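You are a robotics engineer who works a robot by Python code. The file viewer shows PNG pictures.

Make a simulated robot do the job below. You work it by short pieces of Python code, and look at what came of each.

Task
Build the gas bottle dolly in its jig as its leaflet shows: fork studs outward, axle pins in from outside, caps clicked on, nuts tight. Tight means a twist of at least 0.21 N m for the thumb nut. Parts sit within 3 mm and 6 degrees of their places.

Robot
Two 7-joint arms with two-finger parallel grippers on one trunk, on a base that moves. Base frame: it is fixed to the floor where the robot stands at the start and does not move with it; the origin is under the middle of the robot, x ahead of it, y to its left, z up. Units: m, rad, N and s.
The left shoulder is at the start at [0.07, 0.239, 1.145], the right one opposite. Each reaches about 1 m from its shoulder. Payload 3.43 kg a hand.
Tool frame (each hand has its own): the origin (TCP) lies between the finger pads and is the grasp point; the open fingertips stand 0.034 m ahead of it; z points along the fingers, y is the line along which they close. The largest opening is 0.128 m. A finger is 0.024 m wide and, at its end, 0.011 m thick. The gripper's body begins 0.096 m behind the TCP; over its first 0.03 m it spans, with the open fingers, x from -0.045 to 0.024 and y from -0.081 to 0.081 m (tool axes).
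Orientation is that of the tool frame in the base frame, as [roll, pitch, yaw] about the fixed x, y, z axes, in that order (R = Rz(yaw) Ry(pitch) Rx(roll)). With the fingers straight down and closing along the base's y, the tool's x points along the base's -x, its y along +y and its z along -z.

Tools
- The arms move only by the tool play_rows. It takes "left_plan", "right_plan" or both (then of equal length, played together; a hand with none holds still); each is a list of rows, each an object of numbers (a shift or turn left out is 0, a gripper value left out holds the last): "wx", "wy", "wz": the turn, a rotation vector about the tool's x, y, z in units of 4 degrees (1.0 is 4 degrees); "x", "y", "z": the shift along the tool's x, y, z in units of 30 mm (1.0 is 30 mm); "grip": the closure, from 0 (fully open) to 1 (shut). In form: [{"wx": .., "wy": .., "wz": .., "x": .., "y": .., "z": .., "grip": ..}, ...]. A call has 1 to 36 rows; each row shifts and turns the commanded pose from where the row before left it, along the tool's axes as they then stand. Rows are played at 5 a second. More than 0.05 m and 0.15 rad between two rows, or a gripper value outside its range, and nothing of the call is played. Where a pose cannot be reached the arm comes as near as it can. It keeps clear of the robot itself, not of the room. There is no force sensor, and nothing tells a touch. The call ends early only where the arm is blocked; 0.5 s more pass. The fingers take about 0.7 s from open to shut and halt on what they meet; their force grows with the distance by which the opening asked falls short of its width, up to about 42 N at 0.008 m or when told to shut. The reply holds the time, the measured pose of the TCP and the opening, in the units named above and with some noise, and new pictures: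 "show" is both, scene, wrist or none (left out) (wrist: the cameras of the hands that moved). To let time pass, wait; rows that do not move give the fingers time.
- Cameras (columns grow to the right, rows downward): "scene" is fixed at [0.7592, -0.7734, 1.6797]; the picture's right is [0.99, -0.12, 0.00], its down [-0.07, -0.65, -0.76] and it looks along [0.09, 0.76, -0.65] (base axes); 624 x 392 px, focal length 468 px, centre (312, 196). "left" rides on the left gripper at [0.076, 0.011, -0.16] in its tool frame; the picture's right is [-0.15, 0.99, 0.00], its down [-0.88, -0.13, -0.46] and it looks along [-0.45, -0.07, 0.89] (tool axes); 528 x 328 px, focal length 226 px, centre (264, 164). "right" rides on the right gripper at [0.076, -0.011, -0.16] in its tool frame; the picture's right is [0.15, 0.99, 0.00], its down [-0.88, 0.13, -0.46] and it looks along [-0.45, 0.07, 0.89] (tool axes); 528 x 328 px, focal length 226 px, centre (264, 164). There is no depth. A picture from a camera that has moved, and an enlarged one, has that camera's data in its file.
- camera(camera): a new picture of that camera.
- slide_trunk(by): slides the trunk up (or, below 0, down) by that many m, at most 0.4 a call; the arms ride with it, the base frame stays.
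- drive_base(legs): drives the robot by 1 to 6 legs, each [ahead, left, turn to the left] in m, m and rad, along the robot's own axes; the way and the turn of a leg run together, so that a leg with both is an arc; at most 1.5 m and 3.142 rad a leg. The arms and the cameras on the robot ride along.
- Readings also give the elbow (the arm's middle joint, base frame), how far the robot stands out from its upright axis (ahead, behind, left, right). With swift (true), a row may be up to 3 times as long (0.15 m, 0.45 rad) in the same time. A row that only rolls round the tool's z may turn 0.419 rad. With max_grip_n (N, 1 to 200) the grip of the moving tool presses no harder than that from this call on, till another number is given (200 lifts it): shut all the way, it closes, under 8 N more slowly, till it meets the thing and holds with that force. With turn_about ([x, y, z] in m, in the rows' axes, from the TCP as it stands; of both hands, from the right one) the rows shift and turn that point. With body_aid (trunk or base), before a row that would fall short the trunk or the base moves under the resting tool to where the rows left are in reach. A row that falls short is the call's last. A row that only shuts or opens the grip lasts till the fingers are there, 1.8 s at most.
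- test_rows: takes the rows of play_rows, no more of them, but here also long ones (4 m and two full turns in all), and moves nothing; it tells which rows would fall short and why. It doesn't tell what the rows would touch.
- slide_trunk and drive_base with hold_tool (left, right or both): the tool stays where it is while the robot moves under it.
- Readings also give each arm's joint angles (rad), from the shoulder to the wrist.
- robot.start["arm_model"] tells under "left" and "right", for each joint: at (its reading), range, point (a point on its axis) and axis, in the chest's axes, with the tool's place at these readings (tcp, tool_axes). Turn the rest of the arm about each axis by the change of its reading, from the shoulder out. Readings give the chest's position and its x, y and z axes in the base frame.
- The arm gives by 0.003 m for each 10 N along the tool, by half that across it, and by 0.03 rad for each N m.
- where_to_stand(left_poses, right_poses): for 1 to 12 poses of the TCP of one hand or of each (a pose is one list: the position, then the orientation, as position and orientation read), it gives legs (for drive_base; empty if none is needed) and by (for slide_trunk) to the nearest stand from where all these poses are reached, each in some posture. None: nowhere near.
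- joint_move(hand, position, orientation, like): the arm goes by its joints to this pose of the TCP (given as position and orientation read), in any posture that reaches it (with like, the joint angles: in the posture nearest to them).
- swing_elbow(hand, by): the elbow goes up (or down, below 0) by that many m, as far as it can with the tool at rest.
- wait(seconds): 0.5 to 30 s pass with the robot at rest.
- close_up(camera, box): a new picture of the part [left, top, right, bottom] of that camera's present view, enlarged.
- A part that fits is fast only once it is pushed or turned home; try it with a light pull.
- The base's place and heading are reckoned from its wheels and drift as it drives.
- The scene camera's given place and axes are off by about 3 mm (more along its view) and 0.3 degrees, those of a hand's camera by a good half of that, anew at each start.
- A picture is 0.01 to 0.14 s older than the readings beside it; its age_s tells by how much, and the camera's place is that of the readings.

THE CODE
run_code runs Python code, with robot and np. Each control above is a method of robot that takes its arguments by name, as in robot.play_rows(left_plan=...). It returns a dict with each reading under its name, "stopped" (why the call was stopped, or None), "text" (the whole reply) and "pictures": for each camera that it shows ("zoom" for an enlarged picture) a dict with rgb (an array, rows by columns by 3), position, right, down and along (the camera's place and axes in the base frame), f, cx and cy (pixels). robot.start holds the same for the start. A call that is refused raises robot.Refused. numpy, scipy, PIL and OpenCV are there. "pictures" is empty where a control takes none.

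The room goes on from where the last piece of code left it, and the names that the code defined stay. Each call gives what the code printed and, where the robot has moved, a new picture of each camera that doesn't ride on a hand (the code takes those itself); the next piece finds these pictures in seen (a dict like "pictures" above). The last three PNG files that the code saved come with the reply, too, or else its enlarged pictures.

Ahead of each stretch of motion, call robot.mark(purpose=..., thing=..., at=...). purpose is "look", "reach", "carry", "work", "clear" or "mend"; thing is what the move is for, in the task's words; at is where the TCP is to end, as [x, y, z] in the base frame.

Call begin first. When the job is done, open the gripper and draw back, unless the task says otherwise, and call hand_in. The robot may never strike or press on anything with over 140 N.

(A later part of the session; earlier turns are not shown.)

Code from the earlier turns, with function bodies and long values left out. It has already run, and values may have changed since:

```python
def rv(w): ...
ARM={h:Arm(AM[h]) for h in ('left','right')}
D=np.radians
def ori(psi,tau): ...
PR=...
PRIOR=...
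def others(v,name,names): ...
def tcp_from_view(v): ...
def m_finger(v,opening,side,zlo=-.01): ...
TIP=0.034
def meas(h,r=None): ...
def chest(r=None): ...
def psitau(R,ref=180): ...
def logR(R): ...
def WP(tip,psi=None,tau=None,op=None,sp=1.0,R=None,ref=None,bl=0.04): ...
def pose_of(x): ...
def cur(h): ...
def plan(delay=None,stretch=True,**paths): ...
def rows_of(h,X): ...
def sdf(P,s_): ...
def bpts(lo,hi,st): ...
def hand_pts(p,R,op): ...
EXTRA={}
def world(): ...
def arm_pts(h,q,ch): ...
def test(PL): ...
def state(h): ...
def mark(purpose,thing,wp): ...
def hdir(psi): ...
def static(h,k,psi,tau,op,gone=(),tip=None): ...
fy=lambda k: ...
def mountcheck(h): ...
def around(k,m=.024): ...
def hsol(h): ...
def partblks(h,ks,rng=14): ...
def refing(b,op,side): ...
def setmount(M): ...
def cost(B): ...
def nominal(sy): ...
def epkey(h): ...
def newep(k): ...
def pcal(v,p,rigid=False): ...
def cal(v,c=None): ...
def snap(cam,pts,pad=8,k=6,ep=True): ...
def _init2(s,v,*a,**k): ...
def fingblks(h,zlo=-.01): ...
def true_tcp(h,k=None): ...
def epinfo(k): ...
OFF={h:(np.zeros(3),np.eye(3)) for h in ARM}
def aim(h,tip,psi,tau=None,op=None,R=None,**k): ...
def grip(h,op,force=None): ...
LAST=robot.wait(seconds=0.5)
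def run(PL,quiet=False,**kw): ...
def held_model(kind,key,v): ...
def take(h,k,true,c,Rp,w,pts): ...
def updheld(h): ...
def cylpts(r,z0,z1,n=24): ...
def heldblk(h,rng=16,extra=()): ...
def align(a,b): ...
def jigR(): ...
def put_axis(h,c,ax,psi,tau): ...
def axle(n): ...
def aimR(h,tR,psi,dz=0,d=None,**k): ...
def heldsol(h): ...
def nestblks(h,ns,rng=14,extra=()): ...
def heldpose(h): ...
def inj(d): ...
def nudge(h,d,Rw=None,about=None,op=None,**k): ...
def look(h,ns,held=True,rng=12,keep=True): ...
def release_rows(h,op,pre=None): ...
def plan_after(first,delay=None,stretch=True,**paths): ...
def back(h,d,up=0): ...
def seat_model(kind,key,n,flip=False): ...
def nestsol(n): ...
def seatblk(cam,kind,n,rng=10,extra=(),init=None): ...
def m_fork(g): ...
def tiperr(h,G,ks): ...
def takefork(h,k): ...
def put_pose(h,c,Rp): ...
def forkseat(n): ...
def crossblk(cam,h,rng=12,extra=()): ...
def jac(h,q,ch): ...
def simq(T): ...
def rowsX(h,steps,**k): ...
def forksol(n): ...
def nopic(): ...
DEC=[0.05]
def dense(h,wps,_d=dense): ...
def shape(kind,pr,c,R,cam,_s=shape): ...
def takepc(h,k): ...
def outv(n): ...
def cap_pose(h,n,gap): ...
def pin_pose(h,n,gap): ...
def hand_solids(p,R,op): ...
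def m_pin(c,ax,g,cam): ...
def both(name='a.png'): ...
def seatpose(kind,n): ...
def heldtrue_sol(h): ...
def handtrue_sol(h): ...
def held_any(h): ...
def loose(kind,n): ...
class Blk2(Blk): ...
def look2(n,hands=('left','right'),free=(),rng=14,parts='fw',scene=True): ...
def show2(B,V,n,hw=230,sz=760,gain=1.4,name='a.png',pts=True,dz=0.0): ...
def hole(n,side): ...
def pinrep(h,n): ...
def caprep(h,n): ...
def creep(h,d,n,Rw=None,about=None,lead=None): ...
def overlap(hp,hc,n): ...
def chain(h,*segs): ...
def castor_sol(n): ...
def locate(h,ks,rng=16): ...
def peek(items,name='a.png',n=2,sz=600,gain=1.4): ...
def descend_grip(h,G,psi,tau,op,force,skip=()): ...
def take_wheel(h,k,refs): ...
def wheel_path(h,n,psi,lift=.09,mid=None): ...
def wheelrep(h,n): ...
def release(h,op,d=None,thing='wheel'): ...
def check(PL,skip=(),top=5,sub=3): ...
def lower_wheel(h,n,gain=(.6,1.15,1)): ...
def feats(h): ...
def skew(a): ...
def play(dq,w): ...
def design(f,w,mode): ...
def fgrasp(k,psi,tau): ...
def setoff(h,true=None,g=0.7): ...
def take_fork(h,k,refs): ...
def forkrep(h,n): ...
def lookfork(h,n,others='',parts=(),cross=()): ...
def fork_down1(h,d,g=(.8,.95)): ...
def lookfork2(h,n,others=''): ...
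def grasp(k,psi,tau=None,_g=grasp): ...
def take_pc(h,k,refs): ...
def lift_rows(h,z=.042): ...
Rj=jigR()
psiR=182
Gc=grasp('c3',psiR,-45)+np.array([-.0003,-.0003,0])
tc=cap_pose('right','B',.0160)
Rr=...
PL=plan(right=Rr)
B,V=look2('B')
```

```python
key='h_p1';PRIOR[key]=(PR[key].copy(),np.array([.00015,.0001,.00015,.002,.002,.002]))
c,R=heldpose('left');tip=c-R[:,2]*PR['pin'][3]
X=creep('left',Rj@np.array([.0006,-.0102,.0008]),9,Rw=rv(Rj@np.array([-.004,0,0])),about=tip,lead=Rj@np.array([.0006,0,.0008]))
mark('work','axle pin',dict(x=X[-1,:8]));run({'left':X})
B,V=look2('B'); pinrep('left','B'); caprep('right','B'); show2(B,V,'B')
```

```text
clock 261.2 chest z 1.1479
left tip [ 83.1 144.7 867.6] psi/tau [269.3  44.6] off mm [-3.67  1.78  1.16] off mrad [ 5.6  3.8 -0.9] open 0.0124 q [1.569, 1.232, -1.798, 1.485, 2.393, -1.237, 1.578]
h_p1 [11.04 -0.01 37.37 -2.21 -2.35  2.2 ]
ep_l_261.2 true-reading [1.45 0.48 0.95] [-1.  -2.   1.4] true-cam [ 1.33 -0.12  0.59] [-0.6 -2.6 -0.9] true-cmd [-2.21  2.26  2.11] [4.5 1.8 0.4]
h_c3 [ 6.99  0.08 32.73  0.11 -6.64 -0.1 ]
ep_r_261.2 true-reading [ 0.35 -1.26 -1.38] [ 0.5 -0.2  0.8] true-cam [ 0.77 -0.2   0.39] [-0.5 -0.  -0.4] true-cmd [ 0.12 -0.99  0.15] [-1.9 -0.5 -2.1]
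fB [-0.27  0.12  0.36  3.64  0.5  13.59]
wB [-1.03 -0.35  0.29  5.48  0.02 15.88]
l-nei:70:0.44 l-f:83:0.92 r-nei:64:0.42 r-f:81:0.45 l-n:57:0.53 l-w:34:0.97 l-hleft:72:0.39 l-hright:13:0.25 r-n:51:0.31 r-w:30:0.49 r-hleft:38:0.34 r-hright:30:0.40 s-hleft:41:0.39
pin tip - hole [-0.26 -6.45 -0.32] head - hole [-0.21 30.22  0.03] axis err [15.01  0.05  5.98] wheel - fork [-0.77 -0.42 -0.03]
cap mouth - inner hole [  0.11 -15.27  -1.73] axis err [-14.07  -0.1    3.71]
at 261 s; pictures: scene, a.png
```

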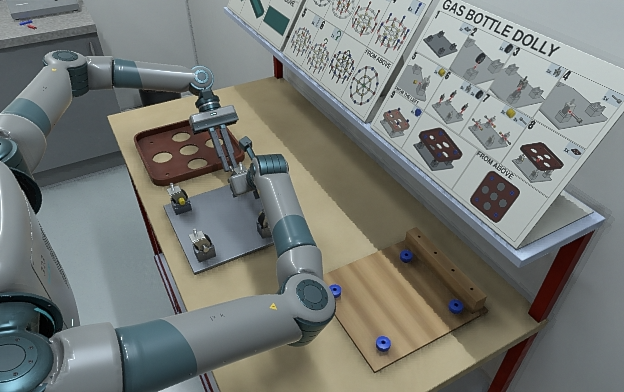

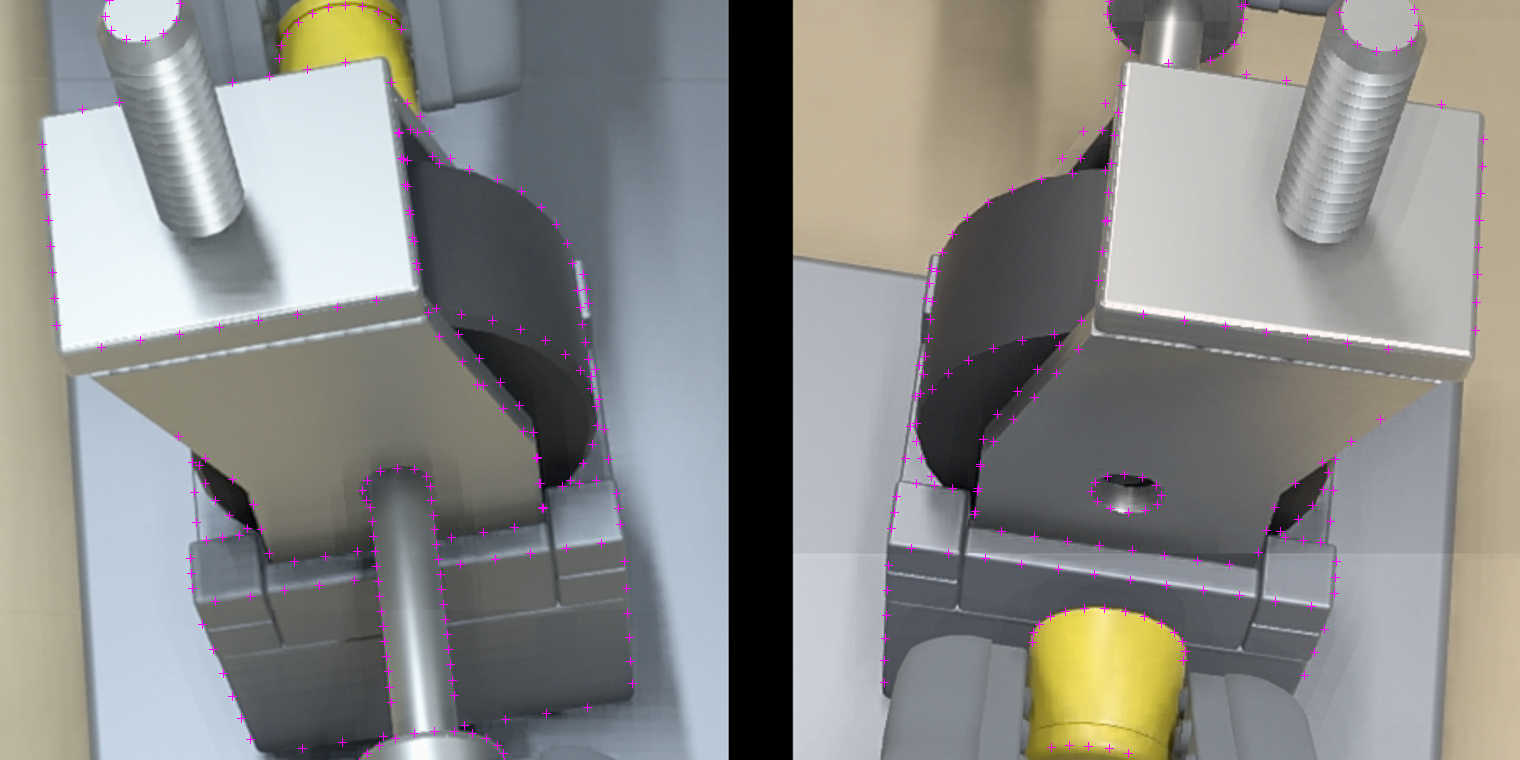

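```python
Xl=creep('left',Rj@np.array([.00045,-.0295,.0002]),10,lead=Rj@np.array([.00045,0,.0002]))
Xr=creep('right',Rj@np.array([-.0001,.0028,.0011]),10,lead=Rj@np.array([-.0001,0,.0011]))
mark('work','axle pin',dict(x=Xl[-1,:8]));run({'right':Xr,'left':Xl})
B,V=look2('B'); overlap('left','right','B'); show2(B,V,'B')
```

```text
clock 263.6 chest z 1.1479
right tip [ 84.3  55.4 867.9] psi/tau [89.7 45.5] off mm [-0.09 -1.58  0.72] off mrad [-2.5 -0.3 -2.9] open 0.0133 q [1.215, 0.003, -1.314, 1.466, -1.799, 0.988, -0.227]
left tip [ 83.6 113.4 868.9] psi/tau [269.3  44.6] off mm [-3.45 -0.1   2.26] off mrad [ 5.6  3.8 -0.9] open 0.0124 q [1.564, 1.218, -1.789, 1.555, 2.372, -1.18, 1.644]
h_p1 [11.08 -0.07 37.24 -2.59 -2.1   2.57]
ep_l_263.6 true-reading [ 0.77  1.37 -0.09] [-1.7 -3.6  1.9] true-cam [ 0.42  0.55 -0.29] [-2.2 -2.   0.8] true-cmd [-2.68  1.27  2.17] [3.9 0.2 1. ]
h_c3 [ 7.37 -0.02 31.58 -0.19 -3.22  0.19]
ep_r_263.6 true-reading [ 1.17 -1.07 -0.02] [ 2.2 -2.1 -0.4] true-cam [ 0.37 -0.43  1.05] [ 1.2 -1.4 -2. ] true-cmd [ 1.08 -2.66  0.7 ] [-0.3 -2.4 -3.3]
fB [-0.84 -0.26  0.3   4.29  0.57  3.51]
wB [-1.1  -0.38  0.28  2.94  0.01 17.69]
l-nei:67:0.40 l-f:68:0.86 r-nei:66:0.57 r-f:78:0.86 l-n:24:0.19 l-w:31:0.74 l-hleft:35:0.34 l-hright:19:0.31 r-n:47:0.49 r-w:30:0.51 r-hleft:19:0.50 r-hright:35:0.30
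pin tip - hole [  0.23 -36.49   0.15] head - hole [0.28 0.19 0.47] axis err [ 4.88 -0.02  4.46] wheel - fork [-0.27 -0.06  0.02]
cap mouth - inner hole [  1.57 -14.31   1.11] axis err [-5.61 -0.   -0.76]
OVERLAP -3.30
at 264 s; pictures: scene, a.png
```

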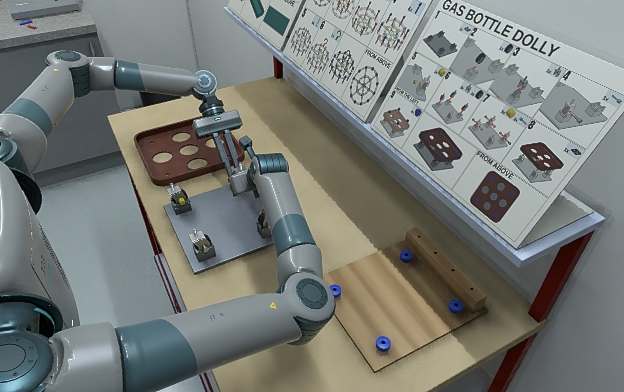

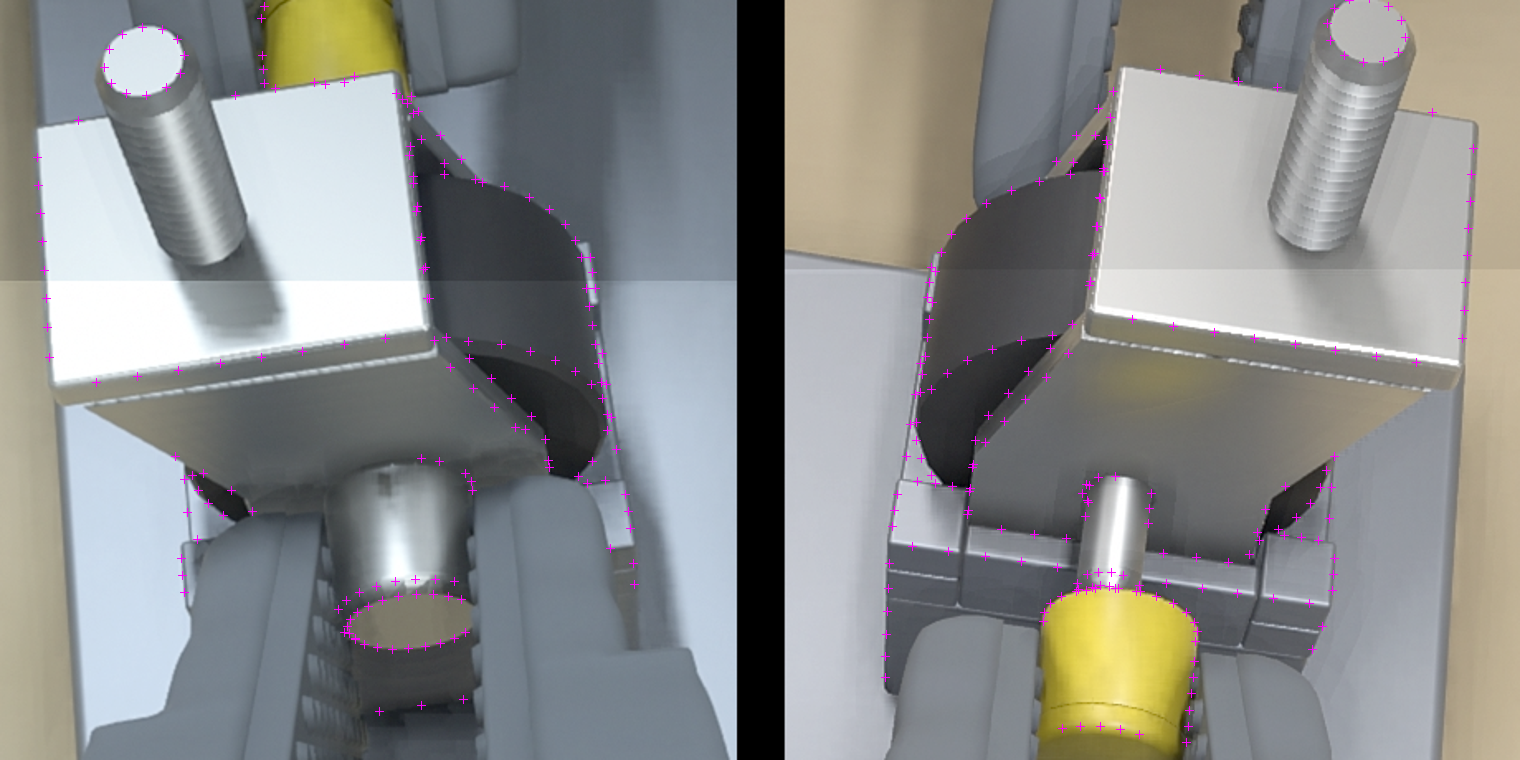

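```python
key='h_c3';PR[key]=np.array([7.03,.02,32.5,-1,-6,1])/1000;updheld('right');PRIOR[key]=(PR[key].copy(),np.array([.00015,.0001,.00015,.002,.002,.002]))
B,V=look2('B'); overlap('left','right','B'); show2(B,V,'B',hw=130)
```

```text
h_p1 [11.11 -0.03 37.18 -3.03 -1.85  3.02]
ep_l_263.6 true-reading [0.79 1.35 0.01] [-0.8 -3.7  1.6] true-cam [ 0.44  0.54 -0.18] [-1.3 -2.1  0.5] true-cmd [-2.66  1.25  2.27] [4.8 0.1 0.7]
h_c3 [ 7.02  0.11 32.54 -0.53 -6.19  0.53]
ep_r_263.6 true-reading [ 1.19 -0.62 -0.79] [1.1 1.3 1.5] true-cam [0.39 0.03 0.28] [ 0.1  2.1 -0. ] true-cmd [ 1.1  -2.2  -0.06] [-1.3  1.  -1.4]
fB [-0.8  -0.29  0.33  6.49  1.66  1.79]
wB [-1.12 -0.46  0.22  3.6   0.01 17.06]
l-nei:66:0.38 l-f:67:0.70 r-nei:66:0.30 r-f:80:0.68 l-n:24:0.17 l-w:30:0.77 l-hleft:42:0.36 l-hright:14:0.17 r-n:48:0.40 r-w:30:0.36 r-hleft:18:0.42 r-hright:32:0.46
pin tip - hole [  0.1  -36.42   0.24] head - hole [0.18 0.25 0.58] axis err [ 4.09 -0.02  2.92] wheel - fork [-0.35 -0.08 -0.07]
cap mouth - inner hole [  1.69 -13.34  -0.6 ] axis err [-2.46 -0.02  5.53]
OVERLAP -2.40
at 264 s; pictures: a.png
```

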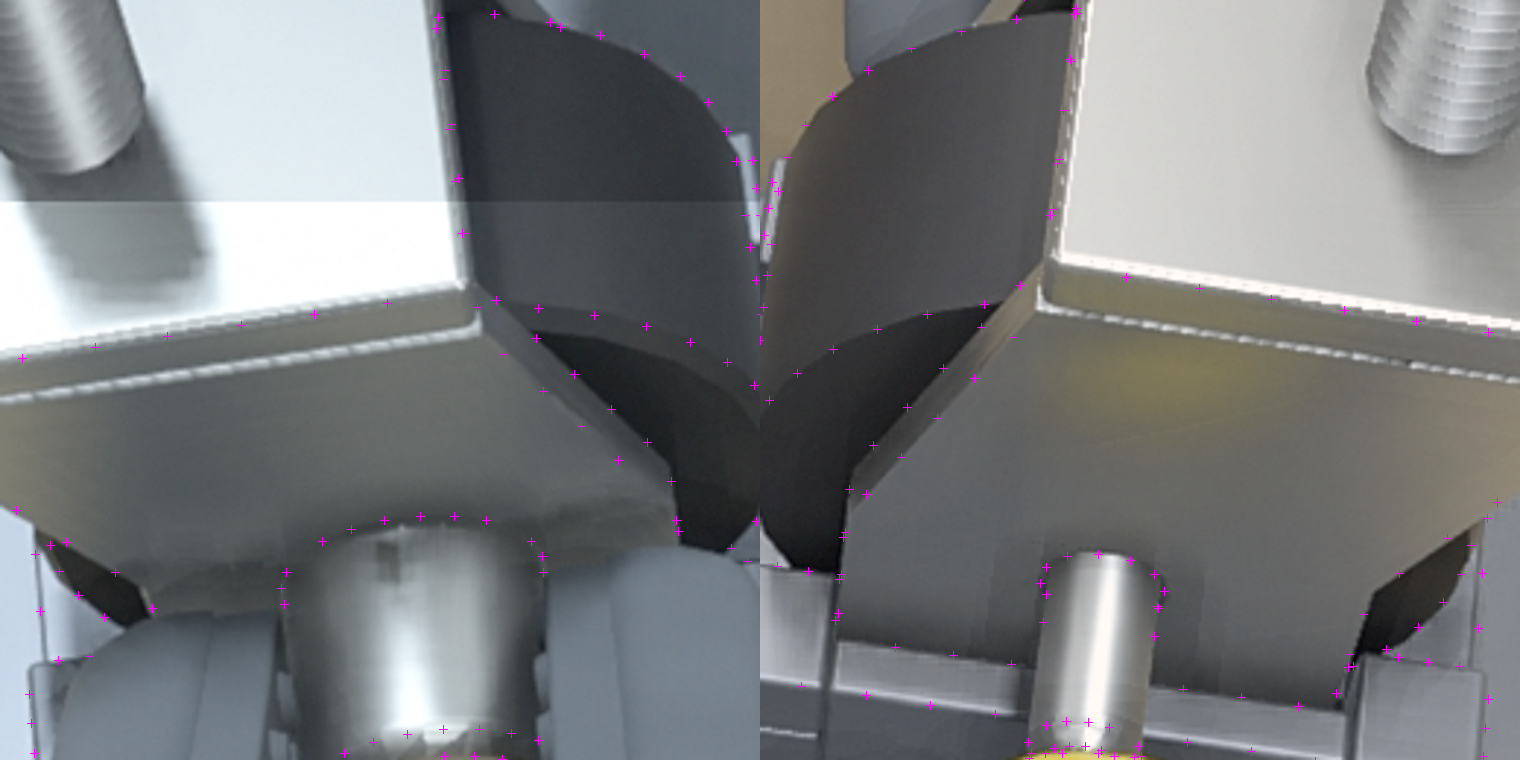

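```python
Xr=chain('right',([-.0012,.0056,.0004],6,[-.0012,0,.0004]))
mark('work','cap',dict(x=Xr[-1,:8]));run({'right':Xr})
B,V=look2('B'); overlap('left','right','B'); show2(B,V,'B')
```

```text
clock 265.3 chest z 1.1479
right tip [ 83.5  60.8 867.7] psi/tau [89.7 45.3] off mm [ 0.22 -1.77  0.15] off mrad [-5.5  0.4 -3.1] open 0.0133 q [1.216, -0.01, -1.318, 1.456, -1.803, 0.99, -0.222]
h_p1 [11.04 -0.1  37.33 -2.27 -2.32  2.25]
ep_l_265.3 true-reading [ 0.78  1.26 -0.16] [ 0.4 -0.9  1.6] true-cam [ 0.5   0.39 -0.34] [-1.3 -1.3  0.2] true-cmd [-2.5   1.14  2.48] [ 3.   0.6 -0. ]
h_c3 [ 7.02  0.05 32.47 -0.81 -6.19  0.81]
ep_r_265.3 true-reading [ 0.61 -0.04 -0.03] [ 2.3 -0.3  0.8] true-cam [ 0.69  0.87 -2.2 ] [ 0.8 -1.6 -1. ] true-cmd [ 0.84 -1.8   0.11] [-3.2  0.1 -2.3]
fB [-0.82 -0.24  0.39  9.8   2.51  0.82]
wB [-0.83 -0.45  0.36  9.    0.02  9.38]
l-nei:68:0.41 l-f:68:1.07 r-nei:65:0.49 r-f:79:0.81 l-n:23:0.43 l-w:28:0.72 l-hleft:40:0.28 r-n:41:0.47 r-w:29:0.56 r-hright:31:0.37
pin tip - hole [  0.32 -36.59   0.24] head - hole [0.39 0.08 0.53] axis err [ 2.77  0.01 -1.77] wheel - fork [-0.05 -0.07  0.01]
cap mouth - inner hole [ 0.2  -7.39 -0.02] axis err [-2.82 -0.05 10.67]
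OVERLAP 3.73
at 265 s; pictures: scene, a.png
```

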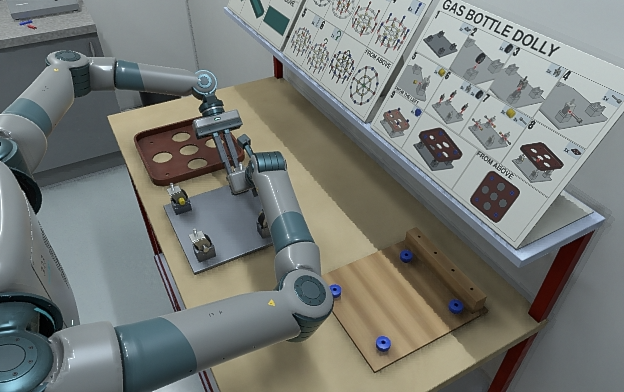

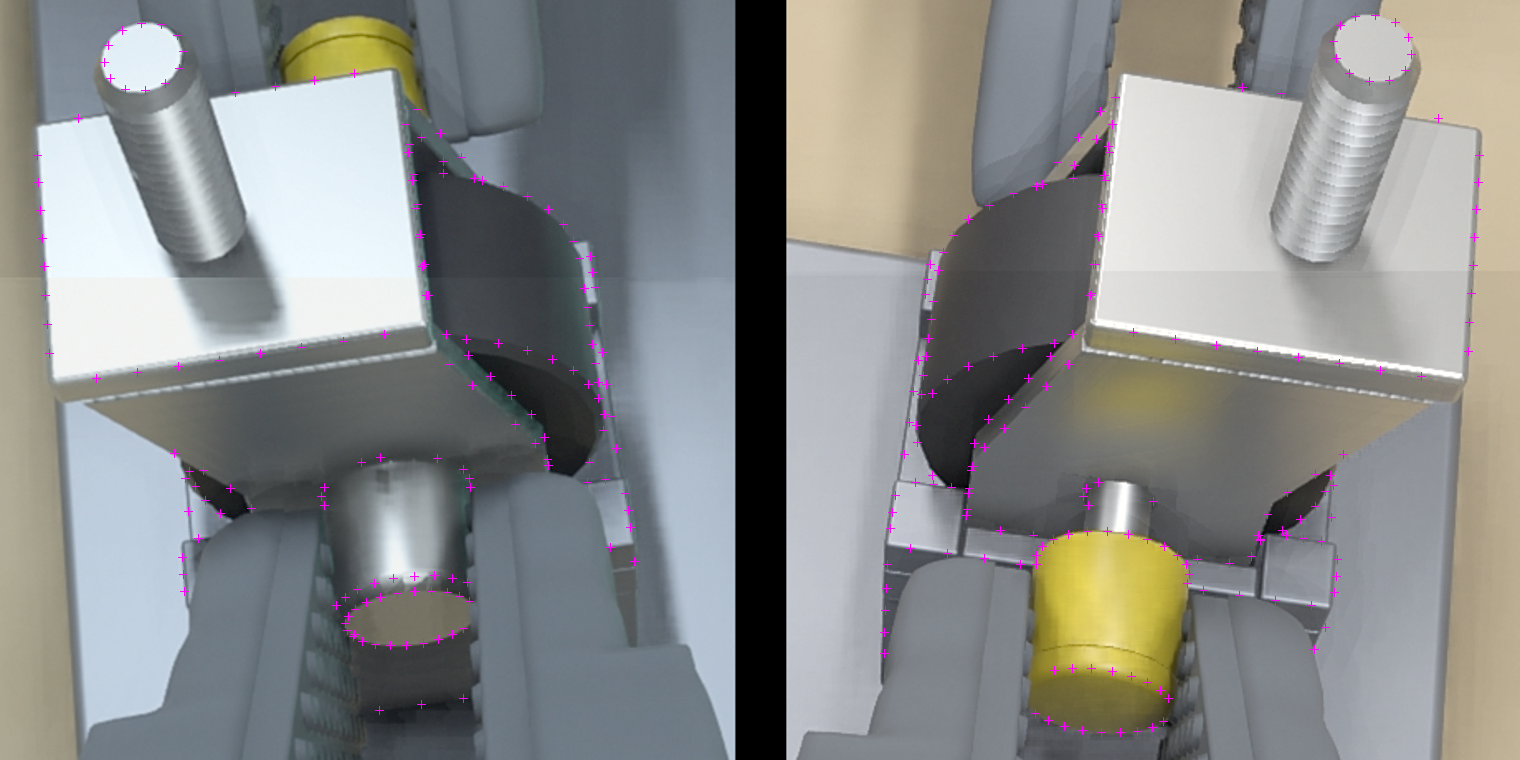

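```python
Xr=chain('right',([0,.0063,0],4,None),([0,.0041,-.0006],3,None))
Xl=chain('left',([0,0,-.0002],4,None),([0,-.0040,-.0005],3,None))
mark('work','cap',dict(x=Xr[-1,:8]));run({'right':Xr,'left':Xl})
B,V=look2('B'); overlap('left','right','B'); show2(B,V,'B')
```

```text
clock 266.9 chest z 1.1479
right tip [ 84.   67.9 867.4] psi/tau [89.7 44.9] off mm [ 0.68 -5.02  0.48] off mrad [-12.5   1.2  -3.4] open 0.0133 q [1.223, -0.031, -1.321, 1.429, -1.803, 0.993, -0.222]
left tip [ 84.3 114.3 867.9] psi/tau [269.6  44.8] off mm [-2.79  4.81  1.93] off mrad [2.6 2.4 3.5] open 0.0124 q [1.562, 1.218, -1.787, 1.552, 2.374, -1.178, 1.642]
h_p1 [11.01 -0.09 37.33 -2.33 -1.72  2.31]
ep_l_266.9 true-reading [0.81 1.01 0.64] [-0.8 -1.6  1.1] true-cam [ 0.42  0.34 -0.84] [-1.1 -2.1 -0.3] true-cmd [-1.97  5.82  2.58] [1.8 0.8 4.6]
h_c3 [ 6.97  0.05 32.44 -1.02 -6.62  1.03]
ep_r_266.9 true-reading [ 0.81  0.26 -0.74] [ 0.7 -0.1  0.1] true-cam [0.45 0.74 0.08] [2.4 0.4 0.6] true-cmd [ 1.49 -4.75 -0.26] [-11.8   1.1  -3.4]
fB [-0.71 -0.28  0.34  5.36  9.98 -1.38]
wB [-0.18 -0.06  0.07  7.89  0.02 14.63]
l-nei:67:0.51 l-f:66:0.85 r-nei:64:0.50 r-f:63:0.48 l-n:23:0.28 l-w:29:0.77 l-hleft:41:0.27 r-n:29:0.32 r-w:32:0.63 r-hright:33:0.42
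pin tip - hole [  0.79 -35.9   -0.19] head - hole [0.7  0.77 0.04] axis err [-4.   -0.01  0.87] wheel - fork [ 0.39  0.29 -0.22]
cap mouth - inner hole [ 0.7   0.04 -1.1 ] axis err [-1.98  0.04 15.27]
OVERLAP 10.47
at 267 s; pictures: scene, a.png
```

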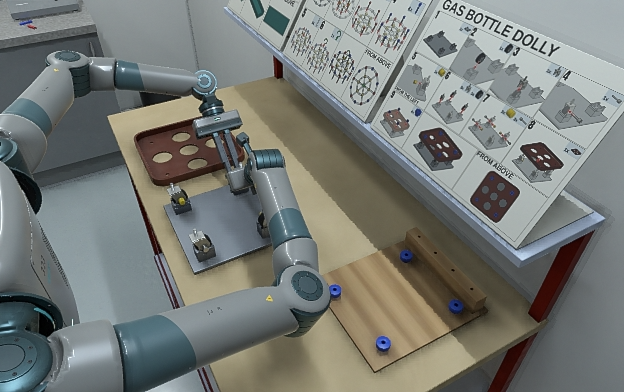

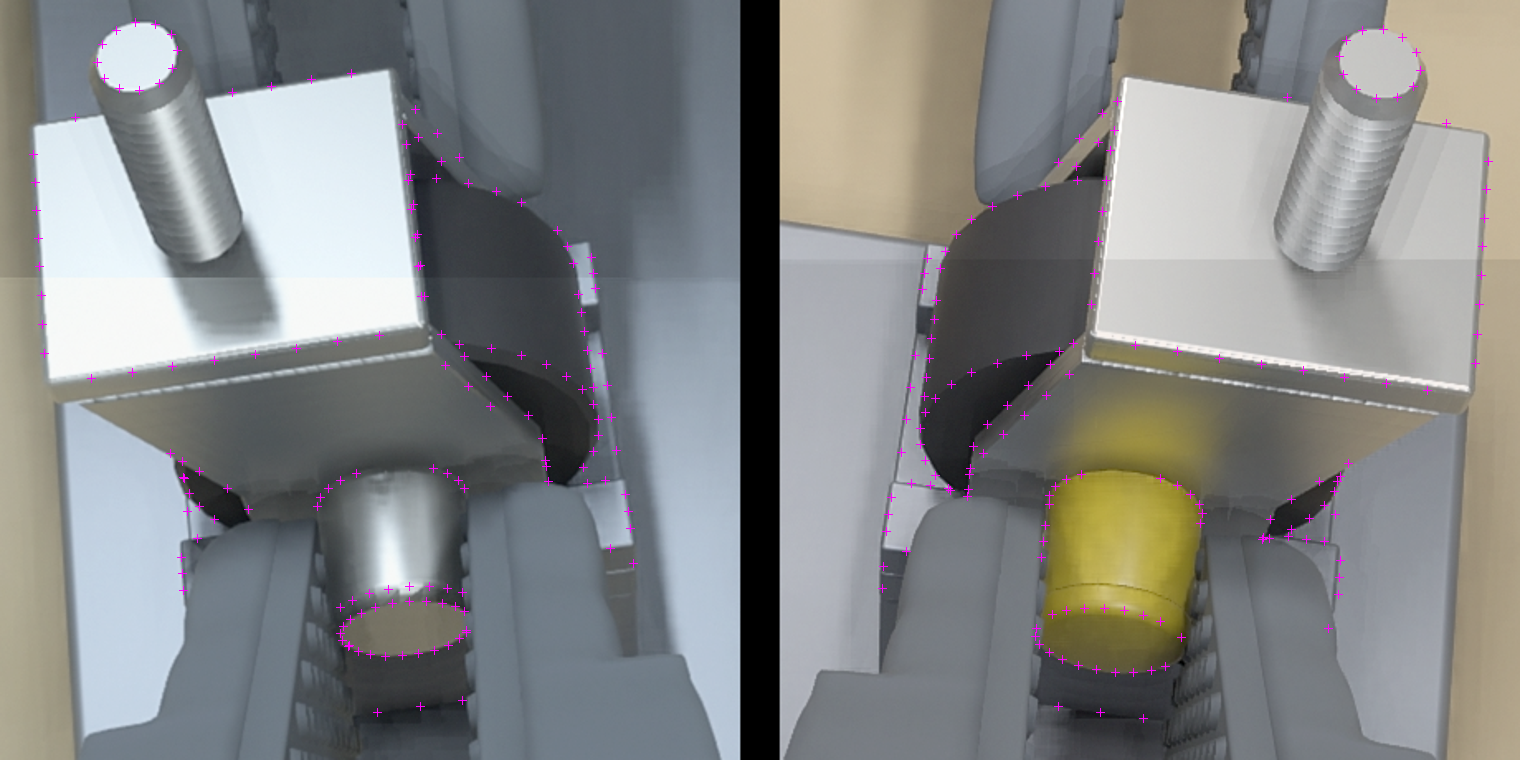

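```python
Xl=chain('left',([0,.0054,.0004],3,None));Xr=chain('right',([-.0004,-.0046,.0008],3,None))
mark('work','cap',dict(x=Xr[-1,:8]));run({'right':Xr,'left':Xl})
B,V=look2('B'); overlap('left','right','B'); show2(B,V,'B')
```

```text
clock 267.8 chest z 1.1479
right tip [ 83.   67.6 868.7] psi/tau [89.7 45.5] off mm [ 0.16 -0.76  0.92] off mrad [-2.5 -1.1 -2.7] open 0.0133 q [1.22, -0.028, -1.321, 1.442, -1.81, 0.986, -0.215]
left tip [ 83.5 113.7 868.6] psi/tau [269.2  45. ] off mm [-3.62 -1.2   2.3 ] off mrad [-0.4  6.  -4.1] open 0.0124 q [1.559, 1.218, -1.784, 1.548, 2.381, -1.187, 1.634]
h_p1 [11.02 -0.07 37.33 -2.33 -1.62  2.32]
ep_l_267.8 true-reading [0.7  1.46 0.29] [-1.  -2.5  1.2] true-cam [ 0.23 -0.1   0.15] [0.9 0.8 0. ] true-cmd [-2.92  0.26  2.6 ] [-1.4  3.5 -2.8]
h_c3 [ 6.96  0.04 32.39 -1.04 -6.44  1.04]
ep_r_267.8 true-reading [ 0.66  0.59 -0.86] [ 0.6  0.1 -2.2] true-cam [ 0.37 -1.13 -0.39] [ 2.  -0.5  0.2] true-cmd [ 0.83 -0.17  0.07] [-1.9 -1.  -4.9]
fB [-0.78 -0.08  0.37  0.96  6.39 -1.49]
wB [-1.11  0.07  0.79 -1.61 -0.01 13.54]
l-nei:68:0.40 l-f:60:0.47 r-nei:62:0.41 r-f:57:0.38 l-n:24:0.16 l-w:32:0.86 l-hleft:34:0.40 r-n:26:0.29 r-w:32:0.72 r-hright:32:0.54
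pin tip - hole [ -0.36 -36.31   0.41] head - hole [-0.18  0.36  0.52] axis err [ 3.38 -0.01  2.  ] wheel - fork [-0.42  0.16  0.47]
cap mouth - inner hole [-0.28 -0.34  0.06] axis err [-3.5   0.01  0.74]
OVERLAP 10.49
at 268 s; pictures: scene, a.png
```

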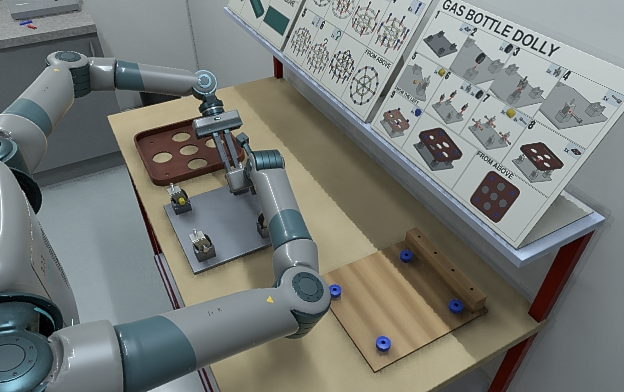

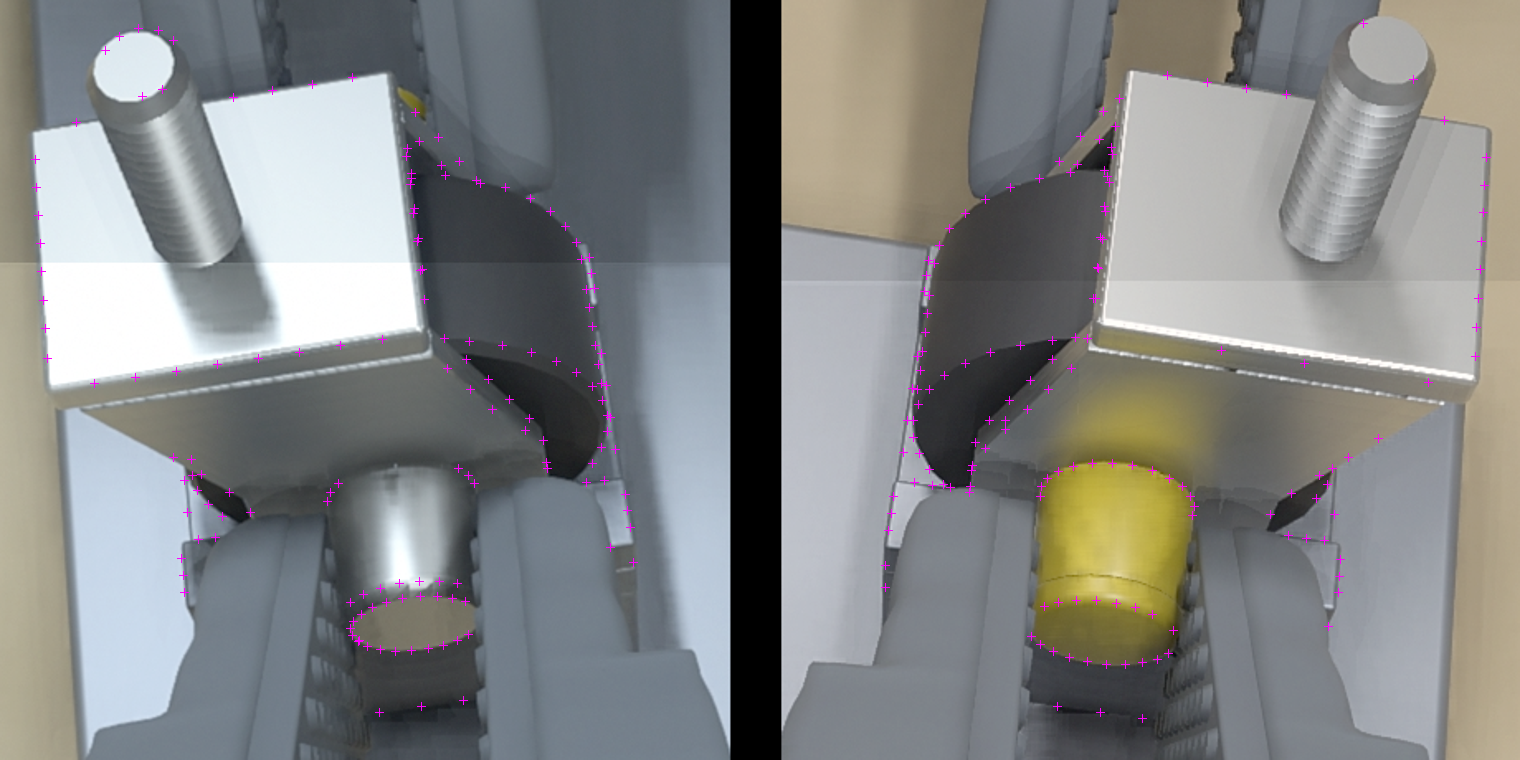

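```python
EXTRA['pB']=castor_sol('B')
for h in ARM: print(h,ARM[h].lo,ARM[h].hi,LAST[h+'_joint angles'])
ch=chest();print(ch)
def ikq(h,tip,psi,tau,q0=None,ch=None,R=None):
    ch=ch or chest();R=ori(psi,tau) if R is None else R;p=np.array(tip)-R[:,2]*TIP
    if q0 is None: q0=np.array([1.5,.3,-1.7,1.5,-1.8,1.3,-1.5-D(psi-180)]) if h=='right' else np.array([1.6,1.2,-1.8,1.6,2.0,-1.2,1.0+D(psi-180)*.8])
    q,e,er=ARM[h].ik(ch[1].T@(p-ch[0]),ch[1].T@R,np.clip(q0,ARM[h].lo,ARM[h].hi),iters=80)
    m=np.minimum(q-ARM[h].lo,ARM[h].hi-q);return q,e+.3*er,m.min(),m.argmin()+1
for h,tip in(('right',[.02,.226,.83]),('right',[.02,.226,.94]),('right',[-.115,.30,.83]),('left',[.02,.50,.83]),('left',[.02,.50,.94]),('left',[0,.137,.91]),('right',[0,-.137,.91])):
    for psi,tau in((180,0),(180,-20),(0,0),(0,20),(90,0),(90,25)):
        q,e,m,j=ikq(h,tip,psi,tau);print(h,tip,psi,tau,'err %.3f m %.2f j%d'%(e,m,j),np.round(q,2))
peek([('scene',[.02,.365,.83],.2),('left',[.02,.28,.83],.15)],sz=800)
```

```text
left [-1.1519 -0.4014 -2.5656  0.0349 -2.8623 -2.0071 -3.002 ] [2.9671 2.5656 2.5656 2.5133 2.8623 2.0071 3.002 ] [1.559, 1.218, -1.784, 1.548, 2.381, -1.187, 1.634]
right [-1.1519 -0.4014 -2.5656  0.0349 -2.8623 -2.0071 -3.002 ] [2.9671 2.5656 2.5656 2.5133 2.8623 2.0071 3.002 ] [1.22, -0.028, -1.321, 1.442, -1.81, 0.986, -0.215]
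(array([-0.4838, -0.2463,  1.1479]), array([[ 1.    ,  0.003 ,  0.0041],
       [-0.0031,  1.    ,  0.0025],
       [-0.0041, -0.0025,  1.    ]]))
right [0.02, 0.226, 0.83] 180 0 err 0.419 m 0.00 j2 [ 1.47 -0.4  -1.59  0.59 -1.66  1.54 -1.76]
right [0.02, 0.226, 0.83] 180 -20 err 0.443 m 0.00 j2 [ 1.41 -0.4  -1.6   0.77 -2.05  1.55 -1.56]
right [0.02, 0.226, 0.83] 0 0 err 0.419 m 0.00 j2 [ 1.47 -0.4  -1.59  0.59 -1.66  1.54  1.38]
right [0.02, 0.226, 0.83] 0 20 err 0.443 m 0.00 j2 [ 1.41 -0.4  -1.6   0.77 -2.05  1.55  1.59]
right [0.02, 0.226, 0.83] 90 0 err 0.419 m 0.00 j2 [ 1.47 -0.4  -1.59  0.59 -1.66  1.54 -0.19]
right [0.02, 0.226, 0.83] 90 25 err 0.209 m 0.00 j2 [ 1.43 -0.4  -1.62  0.8  -1.59  1.08 -0.21]
right [0.02, 0.226, 0.94] 180 0 err 0.390 m 0.00 j2 [ 1.69 -0.4  -1.52  0.61 -1.49  1.62 -1.76]
right [0.02, 0.226, 0.94] 180 -20 err 0.429 m 0.00 j2 [ 1.67 -0.4  -1.53  0.77 -1.85  1.6  -1.58]
right [0.02, 0.226, 0.94] 0 0 err 0.390 m 0.00 j2 [ 1.69 -0.4  -1.52  0.61 -1.49  1.62  1.38]
right [0.02, 0.226, 0.94] 0 20 err 0.429 m 0.00 j2 [ 1.67 -0.4  -1.53  0.77 -1.85  1.6   1.56]
right [0.02, 0.226, 0.94] 90 0 err 0.390 m 0.00 j2 [ 1.69 -0.4  -1.52  0.61 -1.49  1.62 -0.19]
right [0.02, 0.226, 0.94] 90 25 err 0.201 m 0.00 j2 [ 1.62 -0.4  -1.5   0.81 -1.49  1.2  -0.19]
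right [-0.115, 0.3, 0.83] 180 0 err 0.571 m 0.00 j2 [ 1.43 -0.4  -1.59  0.7  -1.69  1.56 -1.5 ]
right [-0.115, 0.3, 0.83] 180 -20 err 0.591 m 0.00 j2 [ 1.35 -0.4  -1.62  0.94 -2.09  1.71 -1.27]
right [-0.115, 0.3, 0.83] 0 0 err 0.571 m 0.00 j2 [ 1.43 -0.4  -1.59  0.7  -1.69  1.56  1.64]
right [-0.115, 0.3, 0.83] 0 20 err 0.591 m 0.00 j2 [ 1.35 -0.4  -1.62  0.94 -2.09  1.71  1.87]
right [-0.115, 0.3, 0.83] 90 0 err 0.571 m 0.00 j2 [ 1.43 -0.4  -1.59  0.7  -1.69  1.56  0.07]
right [-0.115, 0.3, 0.83] 90 25 err 0.343 m 0.00 j2 [ 1.38 -0.4  -1.62  1.   -1.8   1.12  0.16]
left [0.02, 0.5, 0.83] 180 0 err 0.000 m 0.58 j6 [ 1.61  1.38 -1.76  1.19  1.63 -1.43 -0.18]
left [0.02, 0.5, 0.83] 180 -20 err 0.000 m 0.74 j3 [ 1.66  1.6  -1.83  1.46  1.64 -1.06 -0.16]
left [0.02, 0.5, 0.83] 0 0 err 0.097 m 0.00 j7 [ 1.5   1.38 -1.62  1.19  1.6  -1.46 -3.  ]
left [0.02, 0.5, 0.83] 0 20 err 0.089 m 0.00 j7 [ 1.68  1.6  -1.85  1.46  1.64 -1.06 -3.  ]
left [0.02, 0.5, 0.83] 90 0 err 0.000 m 0.57 j6 [ 1.6   1.38 -1.75  1.19  1.63 -1.43 -1.76]
left [0.02, 0.5, 0.83] 90 25 err 0.000 m 0.56 j6 [ 1.67  1.39 -1.89  1.56  1.15 -1.44 -1.33]
left [0.02, 0.5, 0.94] 180 0 err 0.000 m 0.31 j6 [ 1.78  1.37 -1.65  1.19  1.56 -1.7  -0.19]
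left [0.02, 0.5, 0.94] 180 -20 err 0.000 m 0.64 j6 [ 1.86  1.6  -1.72  1.47  1.59 -1.37 -0.14]
left [0.02, 0.5, 0.94] 0 0 err 0.098 m 0.00 j7 [ 1.78  1.37 -1.65  1.19  1.56 -1.7  -3.  ]
left [0.02, 0.5, 0.94] 0 20 err 0.083 m 0.00 j7 [ 1.86  1.6  -1.71  1.47  1.59 -1.37 -3.  ]
left [0.02, 0.5, 0.94] 90 0 err 0.000 m 0.31 j6 [ 1.77  1.37 -1.65  1.19  1.56 -1.7  -1.76]
left [0.02, 0.5, 0.94] 90 25 err 0.000 m 0.32 j6 [ 1.83  1.41 -1.78  1.58  1.18 -1.69 -1.44]
left [0, 0.137, 0.91] 180 0 err 0.000 m 0.37 j6 [ 1.62  1.2  -1.53  2.1   1.63 -1.63  0.9 ]
left [0, 0.137, 0.91] 180 -20 err 0.000 m 0.14 j4 [ 1.71  1.37 -1.67  2.38  1.32 -1.4   1.04]
left [0, 0.137, 0.91] 0 0 err 0.000 m 0.36 j6 [ 1.6   1.2  -1.51  2.1   1.62 -1.64 -2.24]
left [0, 0.137, 0.91] 0 20 err 0.000 m 0.14 j4 [ 1.7   1.37 -1.66  2.38  1.32 -1.4  -2.1 ]
left [0, 0.137, 0.91] 90 0 err 0.000 m 0.37 j6 [ 1.61  1.2  -1.52  2.1   1.62 -1.64 -0.67]
left [0, 0.137, 0.91] 90 25 err 0.000 m 0.16 j6 [ 1.78  0.96 -1.82  2.18  1.47 -1.85 -0.37]
right [0, -0.137, 0.91] 180 0 err 0.000 m 0.32 j6 [ 1.54  0.04 -1.45  1.74 -1.58  1.69 -1.44]
right [0, -0.137, 0.91] 180 -20 err 0.000 m 0.27 j6 [ 1.58  0.01 -1.53  1.99 -1.87  1.73 -1.2 ]
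right [0, -0.137, 0.91] 0 0 err 0.000 m 0.32 j6 [ 1.54  0.04 -1.45  1.74 -1.58  1.69  1.7 ]
right [0, -0.137, 0.91] 0 20 err 0.000 m 0.27 j6 [ 1.58  0.01 -1.53  1.99 -1.87  1.73  1.94]
right [0, -0.137, 0.91] 90 0 err 0.000 m 0.32 j6 [ 1.54  0.04 -1.45  1.74 -1.58  1.69  0.13]
right [0, -0.137, 0.91] 90 25 err 0.000 m 0.53 j4 [ 1.51  0.31 -1.48  1.98 -1.64  1.22  0.09]
at 268 s; pictures: a.png
```

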